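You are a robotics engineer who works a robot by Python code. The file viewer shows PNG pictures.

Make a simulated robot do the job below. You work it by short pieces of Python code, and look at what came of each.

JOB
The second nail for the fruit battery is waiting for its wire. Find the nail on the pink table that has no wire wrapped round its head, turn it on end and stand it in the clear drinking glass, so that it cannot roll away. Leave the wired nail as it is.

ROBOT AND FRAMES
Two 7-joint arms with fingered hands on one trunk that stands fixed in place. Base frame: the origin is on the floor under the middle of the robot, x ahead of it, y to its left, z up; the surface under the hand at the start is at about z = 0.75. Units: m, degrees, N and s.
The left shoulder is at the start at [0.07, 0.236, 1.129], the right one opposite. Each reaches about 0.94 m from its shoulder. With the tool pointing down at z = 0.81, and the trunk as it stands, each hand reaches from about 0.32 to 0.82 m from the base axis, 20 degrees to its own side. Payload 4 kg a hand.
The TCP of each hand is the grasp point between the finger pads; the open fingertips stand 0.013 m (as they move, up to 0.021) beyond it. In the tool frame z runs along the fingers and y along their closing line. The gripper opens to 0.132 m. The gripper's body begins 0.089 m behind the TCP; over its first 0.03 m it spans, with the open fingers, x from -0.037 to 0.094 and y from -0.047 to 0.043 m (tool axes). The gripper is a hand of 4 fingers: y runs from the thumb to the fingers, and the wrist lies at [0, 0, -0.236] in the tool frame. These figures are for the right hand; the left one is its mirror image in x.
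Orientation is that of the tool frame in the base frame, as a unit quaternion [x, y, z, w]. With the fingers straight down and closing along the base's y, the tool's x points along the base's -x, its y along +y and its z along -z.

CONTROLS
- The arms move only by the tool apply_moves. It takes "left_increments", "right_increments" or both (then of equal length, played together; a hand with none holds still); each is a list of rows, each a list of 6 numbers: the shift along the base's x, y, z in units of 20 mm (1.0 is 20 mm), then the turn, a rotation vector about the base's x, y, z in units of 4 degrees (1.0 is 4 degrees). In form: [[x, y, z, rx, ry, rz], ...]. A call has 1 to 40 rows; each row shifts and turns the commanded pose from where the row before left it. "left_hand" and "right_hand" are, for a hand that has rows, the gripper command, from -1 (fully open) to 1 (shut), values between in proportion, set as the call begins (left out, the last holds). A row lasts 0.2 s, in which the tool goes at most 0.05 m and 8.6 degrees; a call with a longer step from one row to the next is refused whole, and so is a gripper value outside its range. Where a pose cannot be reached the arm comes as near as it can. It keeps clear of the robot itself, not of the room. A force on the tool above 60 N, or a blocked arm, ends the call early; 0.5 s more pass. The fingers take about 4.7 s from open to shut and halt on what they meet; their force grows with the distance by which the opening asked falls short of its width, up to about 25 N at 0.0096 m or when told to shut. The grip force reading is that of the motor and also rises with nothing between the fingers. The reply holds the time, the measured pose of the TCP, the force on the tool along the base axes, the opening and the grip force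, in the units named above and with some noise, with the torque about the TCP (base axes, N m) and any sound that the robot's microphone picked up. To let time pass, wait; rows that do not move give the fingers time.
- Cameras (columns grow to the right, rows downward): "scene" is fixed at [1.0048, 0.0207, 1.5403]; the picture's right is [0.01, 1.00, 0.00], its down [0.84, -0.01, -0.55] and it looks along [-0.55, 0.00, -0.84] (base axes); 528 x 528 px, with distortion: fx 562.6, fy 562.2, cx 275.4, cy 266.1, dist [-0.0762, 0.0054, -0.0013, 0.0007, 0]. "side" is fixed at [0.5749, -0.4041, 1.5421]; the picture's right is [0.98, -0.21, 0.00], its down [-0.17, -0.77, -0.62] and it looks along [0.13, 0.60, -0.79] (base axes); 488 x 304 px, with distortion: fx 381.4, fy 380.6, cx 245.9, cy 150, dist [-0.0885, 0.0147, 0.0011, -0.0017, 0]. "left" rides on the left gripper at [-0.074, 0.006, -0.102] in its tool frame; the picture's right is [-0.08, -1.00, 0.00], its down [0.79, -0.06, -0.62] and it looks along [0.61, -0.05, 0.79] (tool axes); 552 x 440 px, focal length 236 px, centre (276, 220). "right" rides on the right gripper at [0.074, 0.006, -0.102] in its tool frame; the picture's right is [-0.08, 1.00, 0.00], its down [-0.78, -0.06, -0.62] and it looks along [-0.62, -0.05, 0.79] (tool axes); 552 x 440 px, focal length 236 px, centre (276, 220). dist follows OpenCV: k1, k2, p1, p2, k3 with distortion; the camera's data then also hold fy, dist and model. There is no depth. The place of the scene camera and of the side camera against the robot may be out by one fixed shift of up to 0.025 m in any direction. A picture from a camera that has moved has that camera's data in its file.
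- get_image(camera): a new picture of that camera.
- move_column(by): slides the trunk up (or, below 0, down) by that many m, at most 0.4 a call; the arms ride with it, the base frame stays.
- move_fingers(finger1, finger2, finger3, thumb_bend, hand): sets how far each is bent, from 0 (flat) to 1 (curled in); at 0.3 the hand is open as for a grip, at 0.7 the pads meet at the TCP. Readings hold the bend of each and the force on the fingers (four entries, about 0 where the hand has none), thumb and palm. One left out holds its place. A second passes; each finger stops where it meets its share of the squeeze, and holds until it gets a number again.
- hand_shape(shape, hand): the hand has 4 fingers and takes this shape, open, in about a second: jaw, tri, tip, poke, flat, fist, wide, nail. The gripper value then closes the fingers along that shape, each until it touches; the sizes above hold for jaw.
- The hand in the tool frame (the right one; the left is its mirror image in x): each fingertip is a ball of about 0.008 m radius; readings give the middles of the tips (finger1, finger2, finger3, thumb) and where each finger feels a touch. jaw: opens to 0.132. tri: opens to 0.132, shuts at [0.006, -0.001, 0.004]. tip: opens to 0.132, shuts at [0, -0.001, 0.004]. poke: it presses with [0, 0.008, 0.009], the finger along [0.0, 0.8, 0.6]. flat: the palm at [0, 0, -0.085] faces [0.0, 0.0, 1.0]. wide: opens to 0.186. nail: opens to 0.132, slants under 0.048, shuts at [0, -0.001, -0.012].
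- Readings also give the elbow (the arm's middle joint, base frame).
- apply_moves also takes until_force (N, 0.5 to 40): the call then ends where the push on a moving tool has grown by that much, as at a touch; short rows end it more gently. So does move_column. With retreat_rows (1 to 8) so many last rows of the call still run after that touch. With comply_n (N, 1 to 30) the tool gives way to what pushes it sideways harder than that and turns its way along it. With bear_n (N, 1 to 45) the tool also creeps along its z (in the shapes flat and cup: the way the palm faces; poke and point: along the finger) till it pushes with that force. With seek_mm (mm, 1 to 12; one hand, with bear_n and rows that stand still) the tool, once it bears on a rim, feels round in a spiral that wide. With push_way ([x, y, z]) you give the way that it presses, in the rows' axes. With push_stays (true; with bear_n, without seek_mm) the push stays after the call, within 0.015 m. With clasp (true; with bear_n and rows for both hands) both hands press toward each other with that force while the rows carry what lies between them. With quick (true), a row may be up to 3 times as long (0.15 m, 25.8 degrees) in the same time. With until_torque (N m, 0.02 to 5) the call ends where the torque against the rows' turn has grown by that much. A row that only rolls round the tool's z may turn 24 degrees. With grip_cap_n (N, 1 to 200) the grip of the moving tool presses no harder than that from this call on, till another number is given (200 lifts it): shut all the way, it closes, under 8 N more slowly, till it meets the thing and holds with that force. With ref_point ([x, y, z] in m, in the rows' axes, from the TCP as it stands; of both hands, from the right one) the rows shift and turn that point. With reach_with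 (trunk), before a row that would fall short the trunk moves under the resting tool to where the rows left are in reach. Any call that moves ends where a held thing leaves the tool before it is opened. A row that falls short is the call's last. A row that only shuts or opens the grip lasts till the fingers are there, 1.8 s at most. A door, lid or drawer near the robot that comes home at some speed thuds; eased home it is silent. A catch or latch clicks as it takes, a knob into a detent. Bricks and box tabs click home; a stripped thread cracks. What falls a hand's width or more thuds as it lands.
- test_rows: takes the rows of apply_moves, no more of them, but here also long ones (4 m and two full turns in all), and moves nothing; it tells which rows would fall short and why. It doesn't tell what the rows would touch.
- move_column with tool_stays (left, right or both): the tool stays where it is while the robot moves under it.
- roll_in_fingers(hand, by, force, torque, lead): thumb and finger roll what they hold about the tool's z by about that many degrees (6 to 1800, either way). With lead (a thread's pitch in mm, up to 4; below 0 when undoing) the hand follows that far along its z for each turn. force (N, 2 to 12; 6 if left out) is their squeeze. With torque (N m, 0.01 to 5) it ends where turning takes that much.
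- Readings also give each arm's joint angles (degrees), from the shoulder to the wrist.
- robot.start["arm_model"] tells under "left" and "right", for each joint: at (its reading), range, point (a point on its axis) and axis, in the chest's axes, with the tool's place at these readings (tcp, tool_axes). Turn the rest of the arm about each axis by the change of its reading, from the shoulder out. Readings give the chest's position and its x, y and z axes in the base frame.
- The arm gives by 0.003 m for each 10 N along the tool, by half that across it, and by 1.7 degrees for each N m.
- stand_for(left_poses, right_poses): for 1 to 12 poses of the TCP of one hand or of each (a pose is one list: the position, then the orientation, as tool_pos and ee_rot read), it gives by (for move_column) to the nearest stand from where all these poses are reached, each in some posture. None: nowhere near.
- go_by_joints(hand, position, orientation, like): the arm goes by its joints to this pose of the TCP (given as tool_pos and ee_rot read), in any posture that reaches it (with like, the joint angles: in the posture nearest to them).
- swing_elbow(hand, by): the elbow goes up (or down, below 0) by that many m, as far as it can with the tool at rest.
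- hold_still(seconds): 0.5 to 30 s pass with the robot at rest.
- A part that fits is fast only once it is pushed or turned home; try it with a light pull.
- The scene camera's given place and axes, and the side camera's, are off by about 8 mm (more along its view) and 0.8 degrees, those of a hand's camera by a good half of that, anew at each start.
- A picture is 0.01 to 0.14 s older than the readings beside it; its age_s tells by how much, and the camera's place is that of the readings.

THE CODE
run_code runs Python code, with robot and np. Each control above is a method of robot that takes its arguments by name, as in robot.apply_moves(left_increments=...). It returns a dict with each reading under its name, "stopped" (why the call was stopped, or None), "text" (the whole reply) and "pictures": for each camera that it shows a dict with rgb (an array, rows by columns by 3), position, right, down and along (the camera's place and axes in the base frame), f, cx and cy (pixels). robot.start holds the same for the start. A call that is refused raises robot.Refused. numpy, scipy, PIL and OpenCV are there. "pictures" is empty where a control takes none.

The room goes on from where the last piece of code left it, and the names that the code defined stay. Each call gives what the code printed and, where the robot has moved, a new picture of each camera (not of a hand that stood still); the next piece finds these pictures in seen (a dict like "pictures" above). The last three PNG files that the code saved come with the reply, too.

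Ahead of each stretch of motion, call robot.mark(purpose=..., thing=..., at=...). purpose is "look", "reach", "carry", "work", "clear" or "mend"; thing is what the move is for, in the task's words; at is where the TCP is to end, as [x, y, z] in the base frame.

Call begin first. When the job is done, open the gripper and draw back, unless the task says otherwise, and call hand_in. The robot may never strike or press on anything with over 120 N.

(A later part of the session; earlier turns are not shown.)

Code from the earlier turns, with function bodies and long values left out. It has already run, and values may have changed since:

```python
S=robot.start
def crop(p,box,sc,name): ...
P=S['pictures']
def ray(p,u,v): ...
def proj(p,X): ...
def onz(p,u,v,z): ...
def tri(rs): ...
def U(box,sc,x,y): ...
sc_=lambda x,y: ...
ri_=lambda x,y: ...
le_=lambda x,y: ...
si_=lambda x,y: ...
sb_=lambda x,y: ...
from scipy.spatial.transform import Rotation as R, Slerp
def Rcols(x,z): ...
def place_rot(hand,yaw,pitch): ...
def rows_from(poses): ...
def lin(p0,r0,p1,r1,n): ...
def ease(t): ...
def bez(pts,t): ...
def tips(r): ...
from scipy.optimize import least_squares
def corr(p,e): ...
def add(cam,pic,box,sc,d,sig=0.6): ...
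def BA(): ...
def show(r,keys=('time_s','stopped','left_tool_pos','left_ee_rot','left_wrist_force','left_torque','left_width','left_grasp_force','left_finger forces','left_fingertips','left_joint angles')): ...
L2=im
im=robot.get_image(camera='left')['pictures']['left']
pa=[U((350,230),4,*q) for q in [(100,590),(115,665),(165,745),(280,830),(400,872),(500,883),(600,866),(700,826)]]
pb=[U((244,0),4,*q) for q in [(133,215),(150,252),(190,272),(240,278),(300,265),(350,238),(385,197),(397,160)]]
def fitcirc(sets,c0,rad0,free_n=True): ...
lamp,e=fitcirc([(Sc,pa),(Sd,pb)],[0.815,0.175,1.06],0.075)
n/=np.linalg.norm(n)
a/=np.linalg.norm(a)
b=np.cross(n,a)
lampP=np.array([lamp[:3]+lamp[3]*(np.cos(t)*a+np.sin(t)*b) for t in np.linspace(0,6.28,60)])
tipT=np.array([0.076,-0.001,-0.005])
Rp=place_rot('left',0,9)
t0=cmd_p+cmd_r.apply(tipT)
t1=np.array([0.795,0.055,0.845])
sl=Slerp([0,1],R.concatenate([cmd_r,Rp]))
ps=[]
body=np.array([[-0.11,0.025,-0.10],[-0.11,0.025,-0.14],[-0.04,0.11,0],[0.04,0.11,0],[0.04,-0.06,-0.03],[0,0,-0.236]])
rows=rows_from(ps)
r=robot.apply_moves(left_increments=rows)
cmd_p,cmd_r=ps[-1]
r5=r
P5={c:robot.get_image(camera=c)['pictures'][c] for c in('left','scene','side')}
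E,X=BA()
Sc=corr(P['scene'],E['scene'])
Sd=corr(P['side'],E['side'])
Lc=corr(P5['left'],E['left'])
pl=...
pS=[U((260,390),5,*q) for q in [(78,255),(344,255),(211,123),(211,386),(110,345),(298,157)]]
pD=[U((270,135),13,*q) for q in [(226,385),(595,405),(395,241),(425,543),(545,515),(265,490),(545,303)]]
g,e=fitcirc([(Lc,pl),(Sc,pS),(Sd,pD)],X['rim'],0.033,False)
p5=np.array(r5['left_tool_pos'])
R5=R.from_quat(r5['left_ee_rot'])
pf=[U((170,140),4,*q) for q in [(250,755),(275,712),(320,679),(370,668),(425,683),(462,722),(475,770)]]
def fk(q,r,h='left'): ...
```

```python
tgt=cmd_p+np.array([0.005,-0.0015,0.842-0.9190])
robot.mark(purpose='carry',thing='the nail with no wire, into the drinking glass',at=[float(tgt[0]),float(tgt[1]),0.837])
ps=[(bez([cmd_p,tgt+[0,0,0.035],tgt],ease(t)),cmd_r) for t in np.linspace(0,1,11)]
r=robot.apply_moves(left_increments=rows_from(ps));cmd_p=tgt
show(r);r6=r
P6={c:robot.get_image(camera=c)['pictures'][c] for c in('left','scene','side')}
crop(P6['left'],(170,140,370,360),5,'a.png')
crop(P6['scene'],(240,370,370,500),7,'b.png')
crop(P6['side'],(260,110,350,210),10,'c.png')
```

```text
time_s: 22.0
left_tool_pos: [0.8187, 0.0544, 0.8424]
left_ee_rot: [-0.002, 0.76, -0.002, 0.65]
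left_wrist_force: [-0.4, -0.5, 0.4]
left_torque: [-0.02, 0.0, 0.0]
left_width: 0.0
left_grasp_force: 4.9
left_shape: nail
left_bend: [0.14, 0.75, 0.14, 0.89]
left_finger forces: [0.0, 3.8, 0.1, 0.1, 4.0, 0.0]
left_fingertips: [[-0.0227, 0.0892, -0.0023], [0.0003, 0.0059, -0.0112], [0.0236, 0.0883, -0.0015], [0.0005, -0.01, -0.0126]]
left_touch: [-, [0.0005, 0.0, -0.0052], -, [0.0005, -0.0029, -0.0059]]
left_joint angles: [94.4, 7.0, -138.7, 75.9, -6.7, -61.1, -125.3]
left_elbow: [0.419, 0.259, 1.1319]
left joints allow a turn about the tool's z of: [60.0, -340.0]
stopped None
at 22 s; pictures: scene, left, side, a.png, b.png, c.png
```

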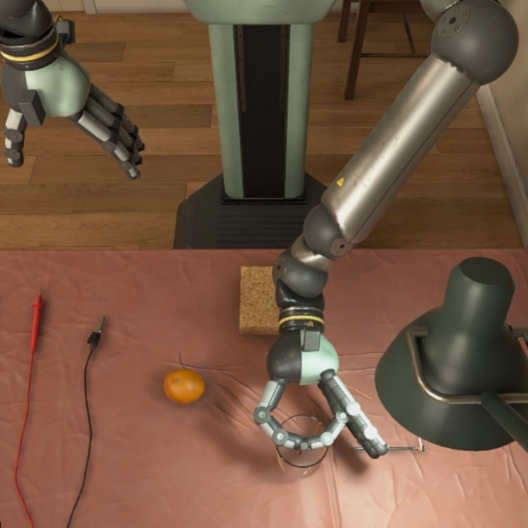

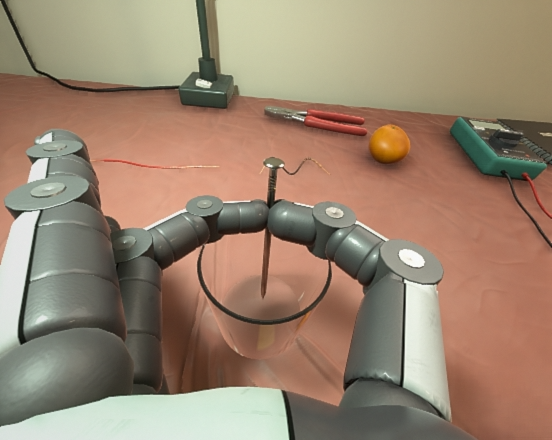

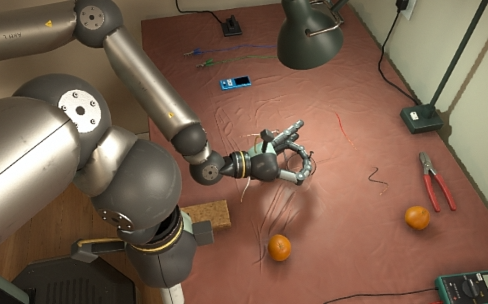

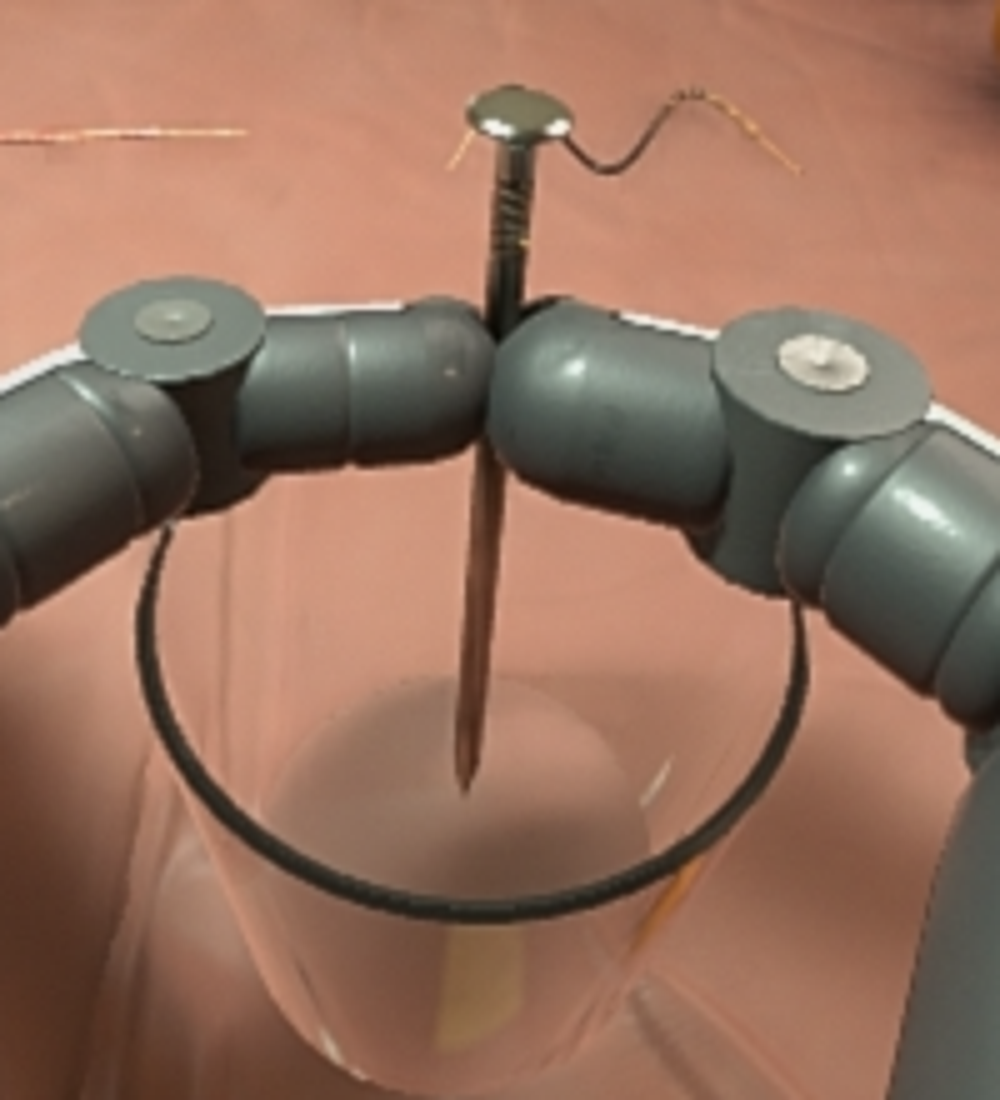

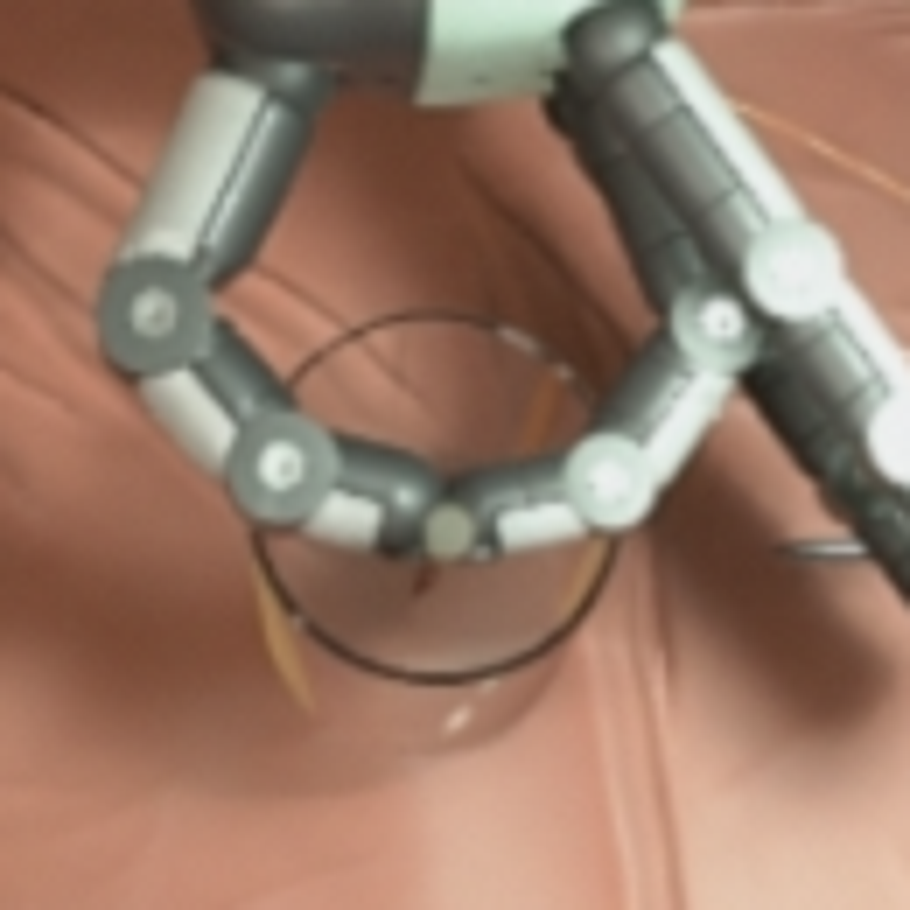

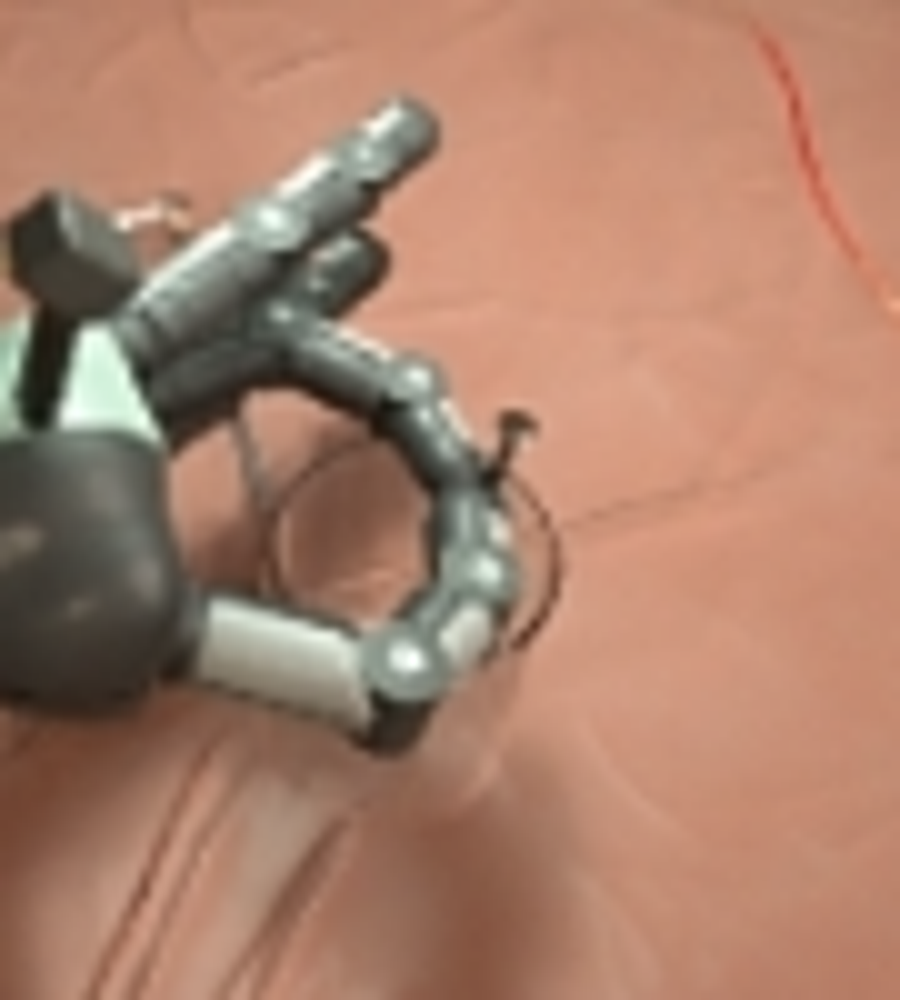

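```python
Lc6=corr(P6['left'],E['left'])
pl6=[U((170,140),5,*q) for q in [(158,555),(145,630),(170,730),(240,825),(350,888),(490,912),(620,888),(730,815),(785,730),(800,650)]]
print(fitcirc([(Lc,pl),(Lc6,pl6)],g[:3],0.033,False))
print(fitcirc([(Lc,pl),(Lc6,pl6),(Sc,pS),(Sd,pD)],g[:3],0.033,False))
pf6=[U((170,140),5,*q) for q in [(272,800),(310,735),(380,688),(450,675),(530,688),(600,740),(645,820)]]
print(fitcirc([(Lc,pf),(Lc6,pf6)],[0.796,0.053,0.758],0.028,False))
p6=np.array(r6['left_tool_pos']);R6=R.from_quat(r6['left_ee_rot'])
print('tip',p6+R6.apply([0.076,-0.001,-0.006]),'knuckle',p6+R6.apply([[0.0115,-0.029,-0.009],[0.0115,-0.029,-0.02]]))
```

```text
(array([0.7964, 0.0535, 0.8232, 0.0333]), np.float64(0.0013958676824811014))
(array([0.7957, 0.0534, 0.8245, 0.033 ]), np.float64(0.0015166792696328785))
(array([0.7973, 0.053 , 0.7535, 0.0287]), np.float64(0.0011191766053801414))
tip [0.801  0.053  0.7683] knuckle [[0.808  0.0253 0.8326]
 [0.7972 0.0253 0.8343]]
at 22 s; pictures: none, as the robot has not moved
```

```python
r=robot.apply_moves(left_increments=[[0,0,-0.1,0,0,0]]*3,until_force=1.5)
show(r)
robot.mark(purpose='clear',thing='the nail with no wire, let go in the drinking glass',at=[float(a) for a in r['left_tool_pos']])
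r=robot.apply_moves(left_increments=[[0]*6]*4,left_hand=0.65)
show(r)
P7={c:robot.get_image(camera=c)['pictures'][c] for c in('left','scene','side')}
crop(P7['left'],(170,140,370,360),5,'a.png')
crop(P7['scene'],(240,370,370,500),7,'b.png')
crop(P7['side'],(260,110,350,210),10,'c.png')
```

```text
time_s: 22.9
left_tool_pos: [0.8179, 0.0543, 0.8358]
left_ee_rot: [0.0, 0.76, -0.004, 0.65]
left_wrist_force: [1.1, 0.2, 0.1]
left_torque: [0.01, 0.05, -0.01]
left_width: 0.0
left_grasp_force: 4.7
left_shape: nail
left_bend: [0.14, 0.75, 0.14, 0.89]
left_finger forces: [0.0, 3.9, 0.1, 0.0, 4.0, 0.0]
left_fingertips: [[-0.0227, 0.0892, -0.0023], [0.0003, 0.0059, -0.0112], [0.0236, 0.0883, -0.0015], [0.0005, -0.01, -0.0126]]
left_touch: [-, [0.0003, -0.0009, -0.0046], -, [0.0003, -0.0023, -0.0061]]
left_joint angles: [92.7, 8.0, -137.4, 75.3, -3.7, -61.3, -129.6]
left_elbow: [0.4197, 0.2642, 1.1201]
left joints allow a turn about the tool's z of: [60.0, -330.0]
stopped None
time_s: 25.1
left_tool_pos: [0.818, 0.0545, 0.8358]
left_ee_rot: [-0.001, 0.761, -0.003, 0.649]
left_wrist_force: [-0.1, 0.3, -0.1]
left_mean force: [0.1, 0.06, 0.13]
left_torque: [0.01, 0.01, 0.03]
left_width: 0.022
left_grasp_force: 0.0
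left_shape: nail
left_bend: [0.01, 0.69, 0.01, 0.52]
left_finger forces: [0.0, 0.0, 0.1, 0.0, 0.0, 0.0]
left_fingertips: [[-0.0231, 0.1021, -0.0125], [0.0003, 0.0193, -0.0112], [0.023, 0.1019, -0.0123], [0.0001, -0.0215, -0.0118]]
left_joint angles: [92.7, 8.0, -137.4, 75.3, -3.7, -61.3, -129.6]
left_elbow: [0.4197, 0.2642, 1.1201]
left joints allow a turn about the tool's z of: [60.0, -330.0]
stopped None
at 25 s; pictures: scene, left, side, a.png, b.png, c.png
```

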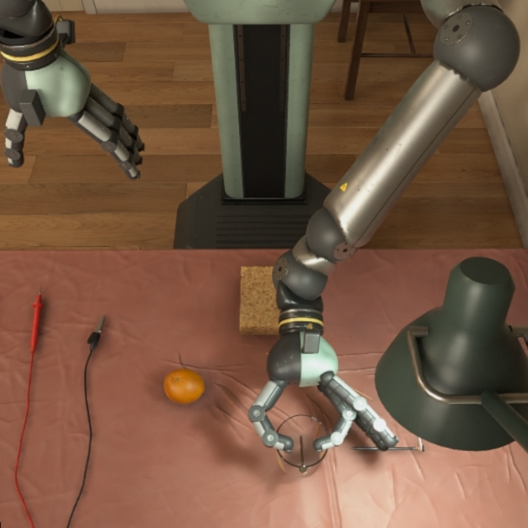

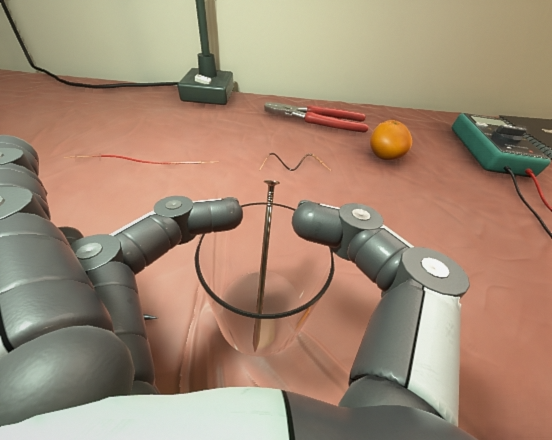

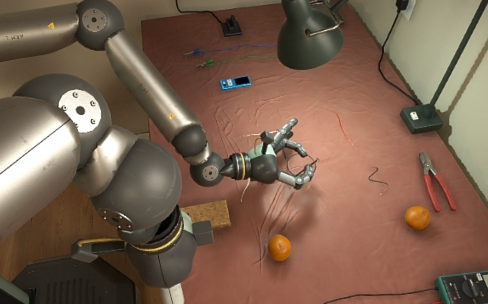

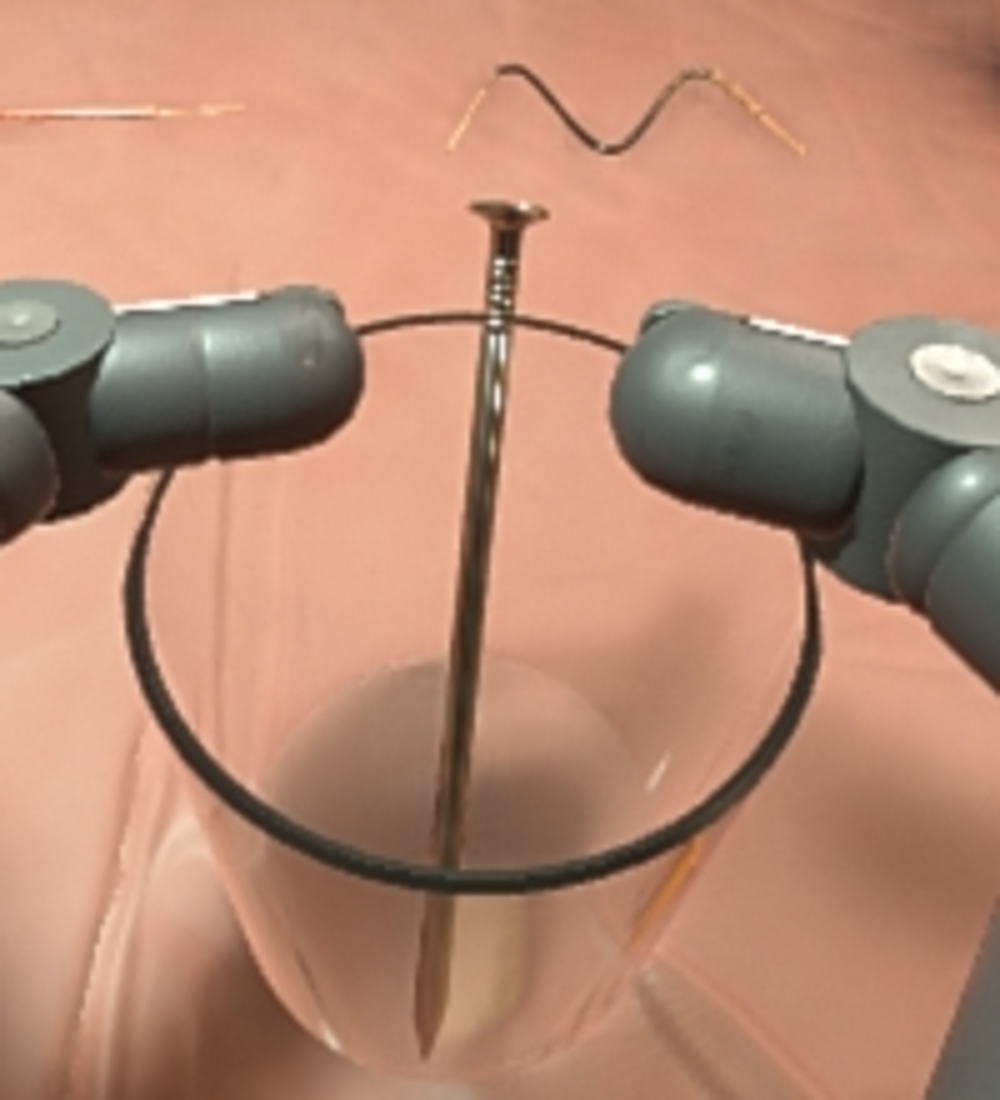

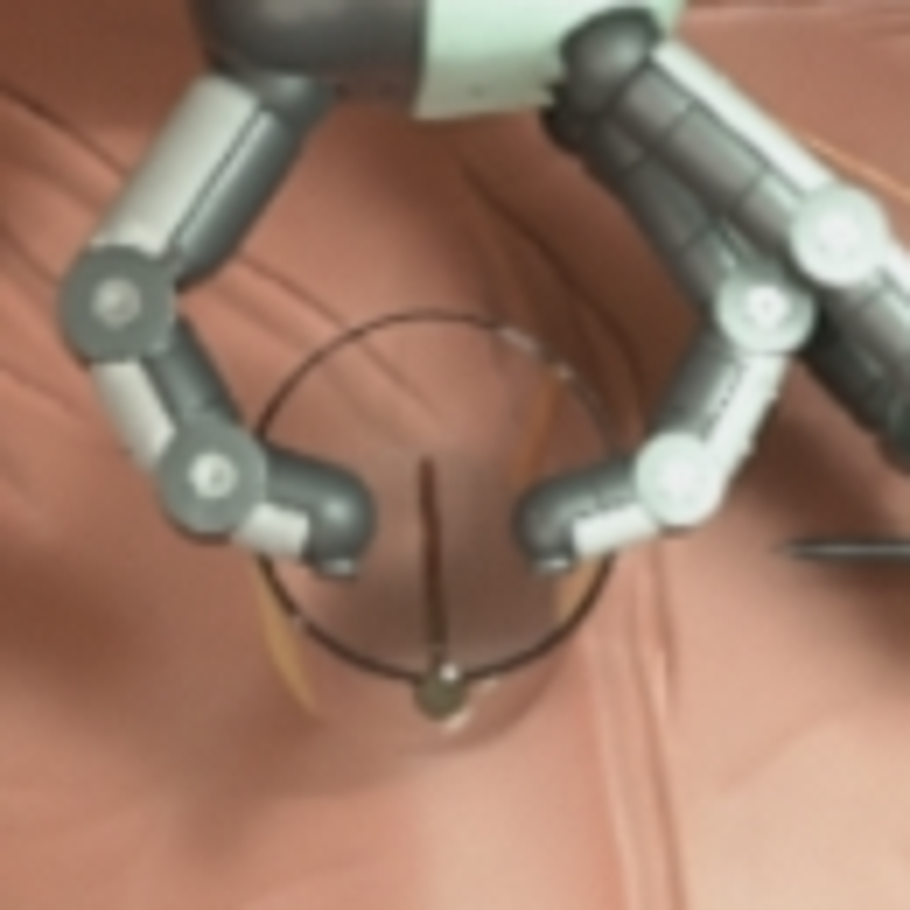

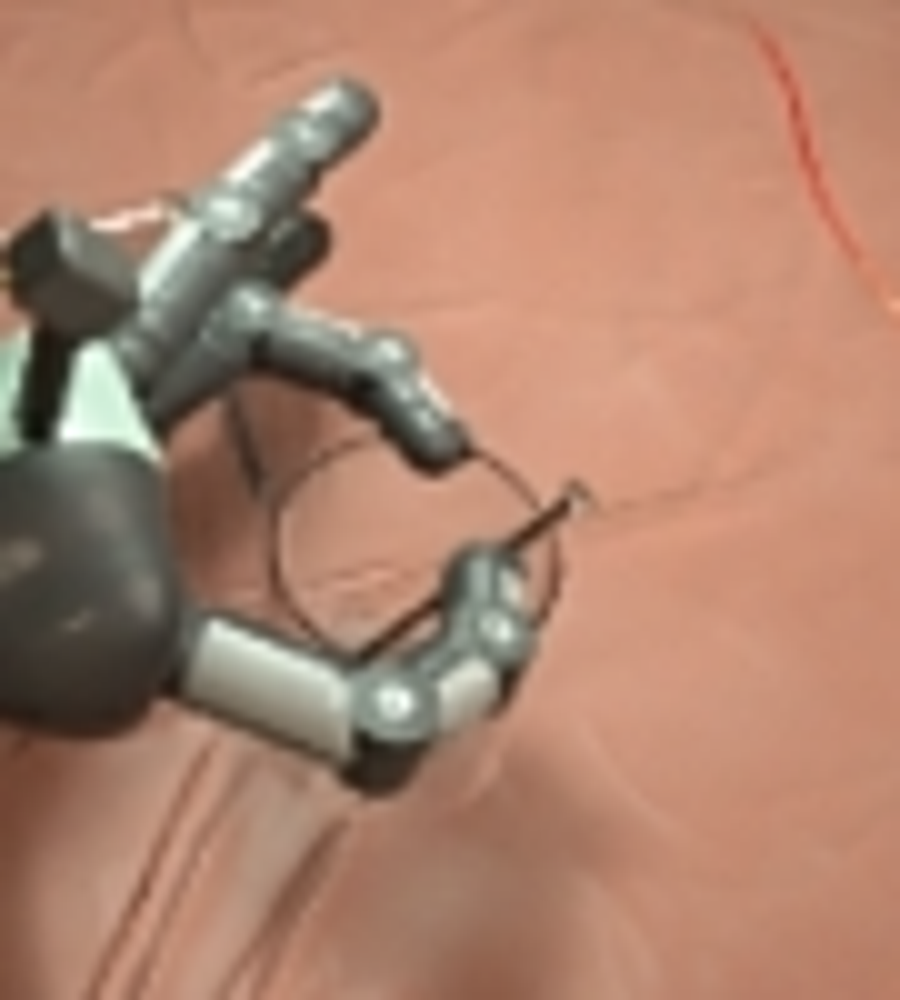

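```python
cmd_p=np.array(r['left_tool_pos']);tgt=np.array([0.68,0.08,0.925])
ps=[(bez([cmd_p,cmd_p+[-0.02,0,0.055],tgt],ease(t)),cmd_r) for t in np.linspace(0,1,15)]
rows=rows_from(ps)
t=robot.test_rows(left_increments=rows);print(t['text'])
if t['text'].startswith('every row'):
    robot.mark(purpose='clear',thing='the drinking glass with the nail',at=[float(a) for a in tgt])
    r=robot.apply_moves(left_increments=rows,left_hand=-1)
    show(r)
P8={c:robot.get_image(camera=c)['pictures'][c] for c in('left','scene','side')}
crop(P8['left'],(170,100,420,300),4,'a.png')
crop(P8['scene'],(260,390,450,500),5,'b.png')
crop(P8['side'],(170,110,340,250),6,'c.png')
```

```text
every row is in reach
left fingertips at the last pose, as now bent (base frame): [[0.672, 0.182, 0.949], [0.669, 0.099, 0.927], [0.665, 0.182, 0.904], [0.668, 0.058, 0.927]]
time_s: 28.4
left_tool_pos: [0.6805, 0.0802, 0.9253]
left_ee_rot: [-0.002, 0.76, -0.003, 0.65]
left_wrist_force: [-0.2, -0.6, 0.5]
left_torque: [-0.02, 0.0, 0.0]
left_width: 0.1318
left_grasp_force: 0.1
left_shape: nail
left_bend: [0.01, 0.3, 0.01, 0.29]
left_finger forces: [0.0, 0.0, 0.0, 0.0, 0.1, 0.0]
left_fingertips: [[-0.0231, 0.1021, -0.0125], [-0.0001, 0.0747, 0.0052], [0.023, 0.1019, -0.0123], [0.0, -0.0758, 0.004]]
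left_joint angles: [102.6, 25.4, -127.4, 114.1, -16.5, -81.0, -129.9]
left_elbow: [0.3924, 0.3601, 1.1805]
left joints allow a turn about the tool's z of: [120.0, -360.0]
stopped None
at 28 s; pictures: scene, left, side, a.png, b.png, c.png
```

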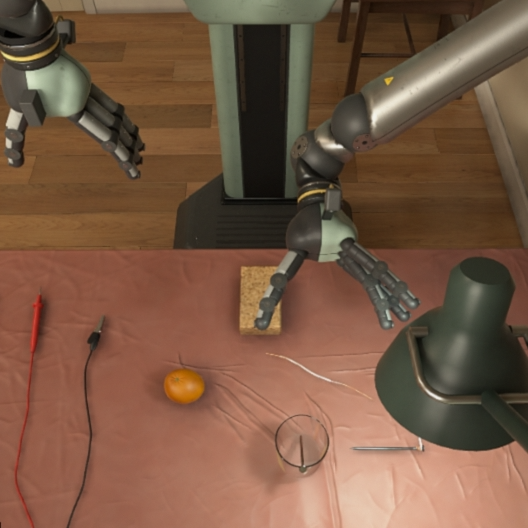

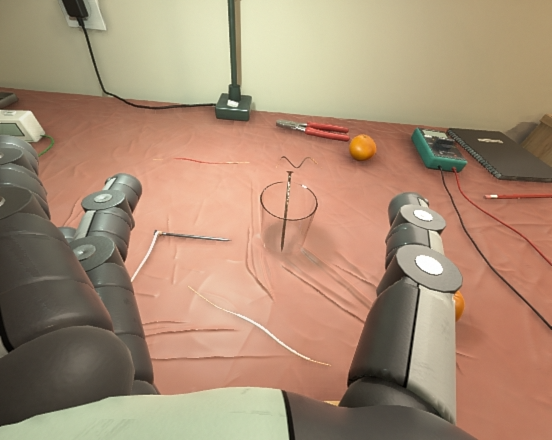

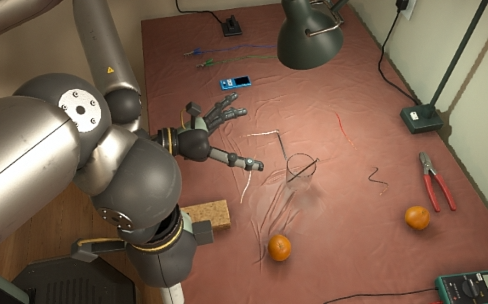

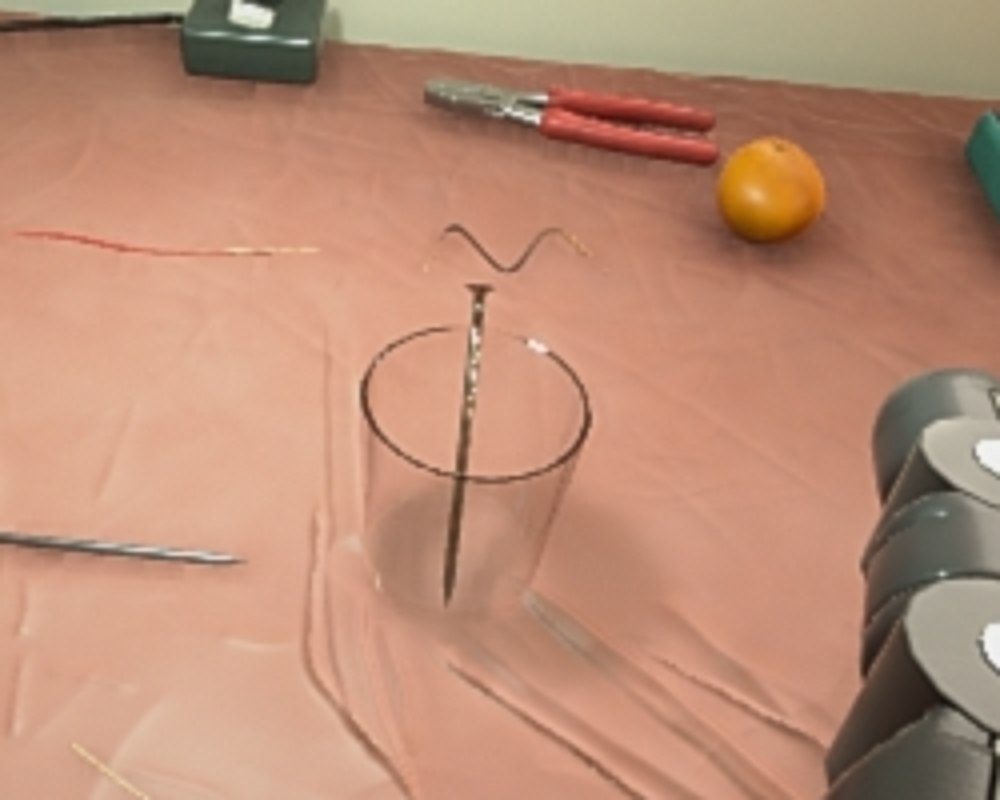

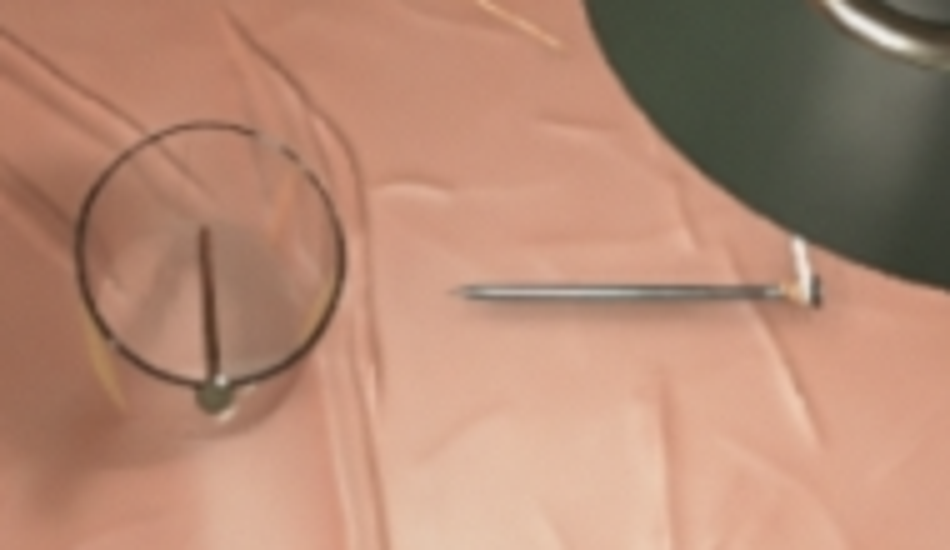

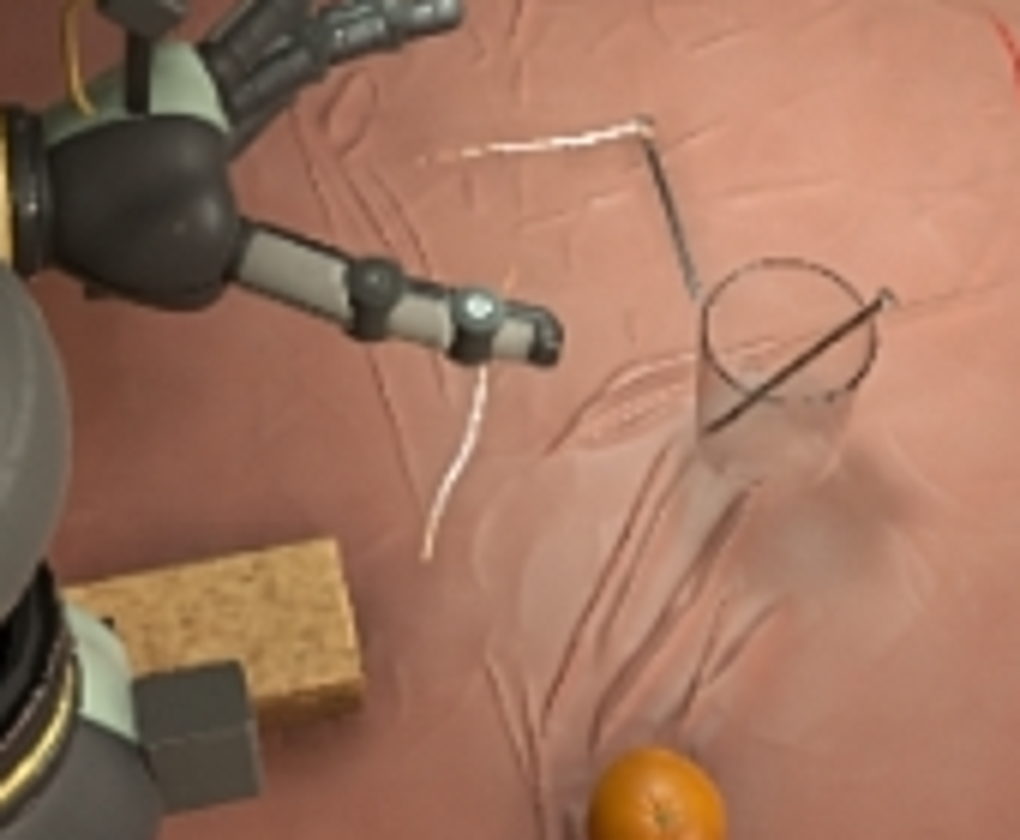

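```python
L8=corr(P8['left'],E['left'])
h=tri([ray(L8,*U((170,100),4,480,287)),ray(Sc,*U((260,390),5,214,396)),ray(Sd,*U((170,110),6,890,296))])
t_=tri([ray(L8,*U((170,100),4,446,608)),ray(Sc,*U((260,390),5,204,226)),ray(Sd,*U((170,110),6,700,436))])
d=h[0]-t_[0];print(h,t_,np.linalg.norm(d),np.degrees(np.arccos(d[2]/np.linalg.norm(d))))
```

```text
(array([0.834 , 0.0526, 0.8375]), [0.0012, 0.001, 0.0002]) (array([0.7687, 0.0554, 0.7568]), [0.0016, 0.001, 0.0017]) 0.10392248803590534 38.97970455721307
at 28 s; pictures: none, as the robot has not moved
```

Request:
hand_in()

```text
Handed in.
```

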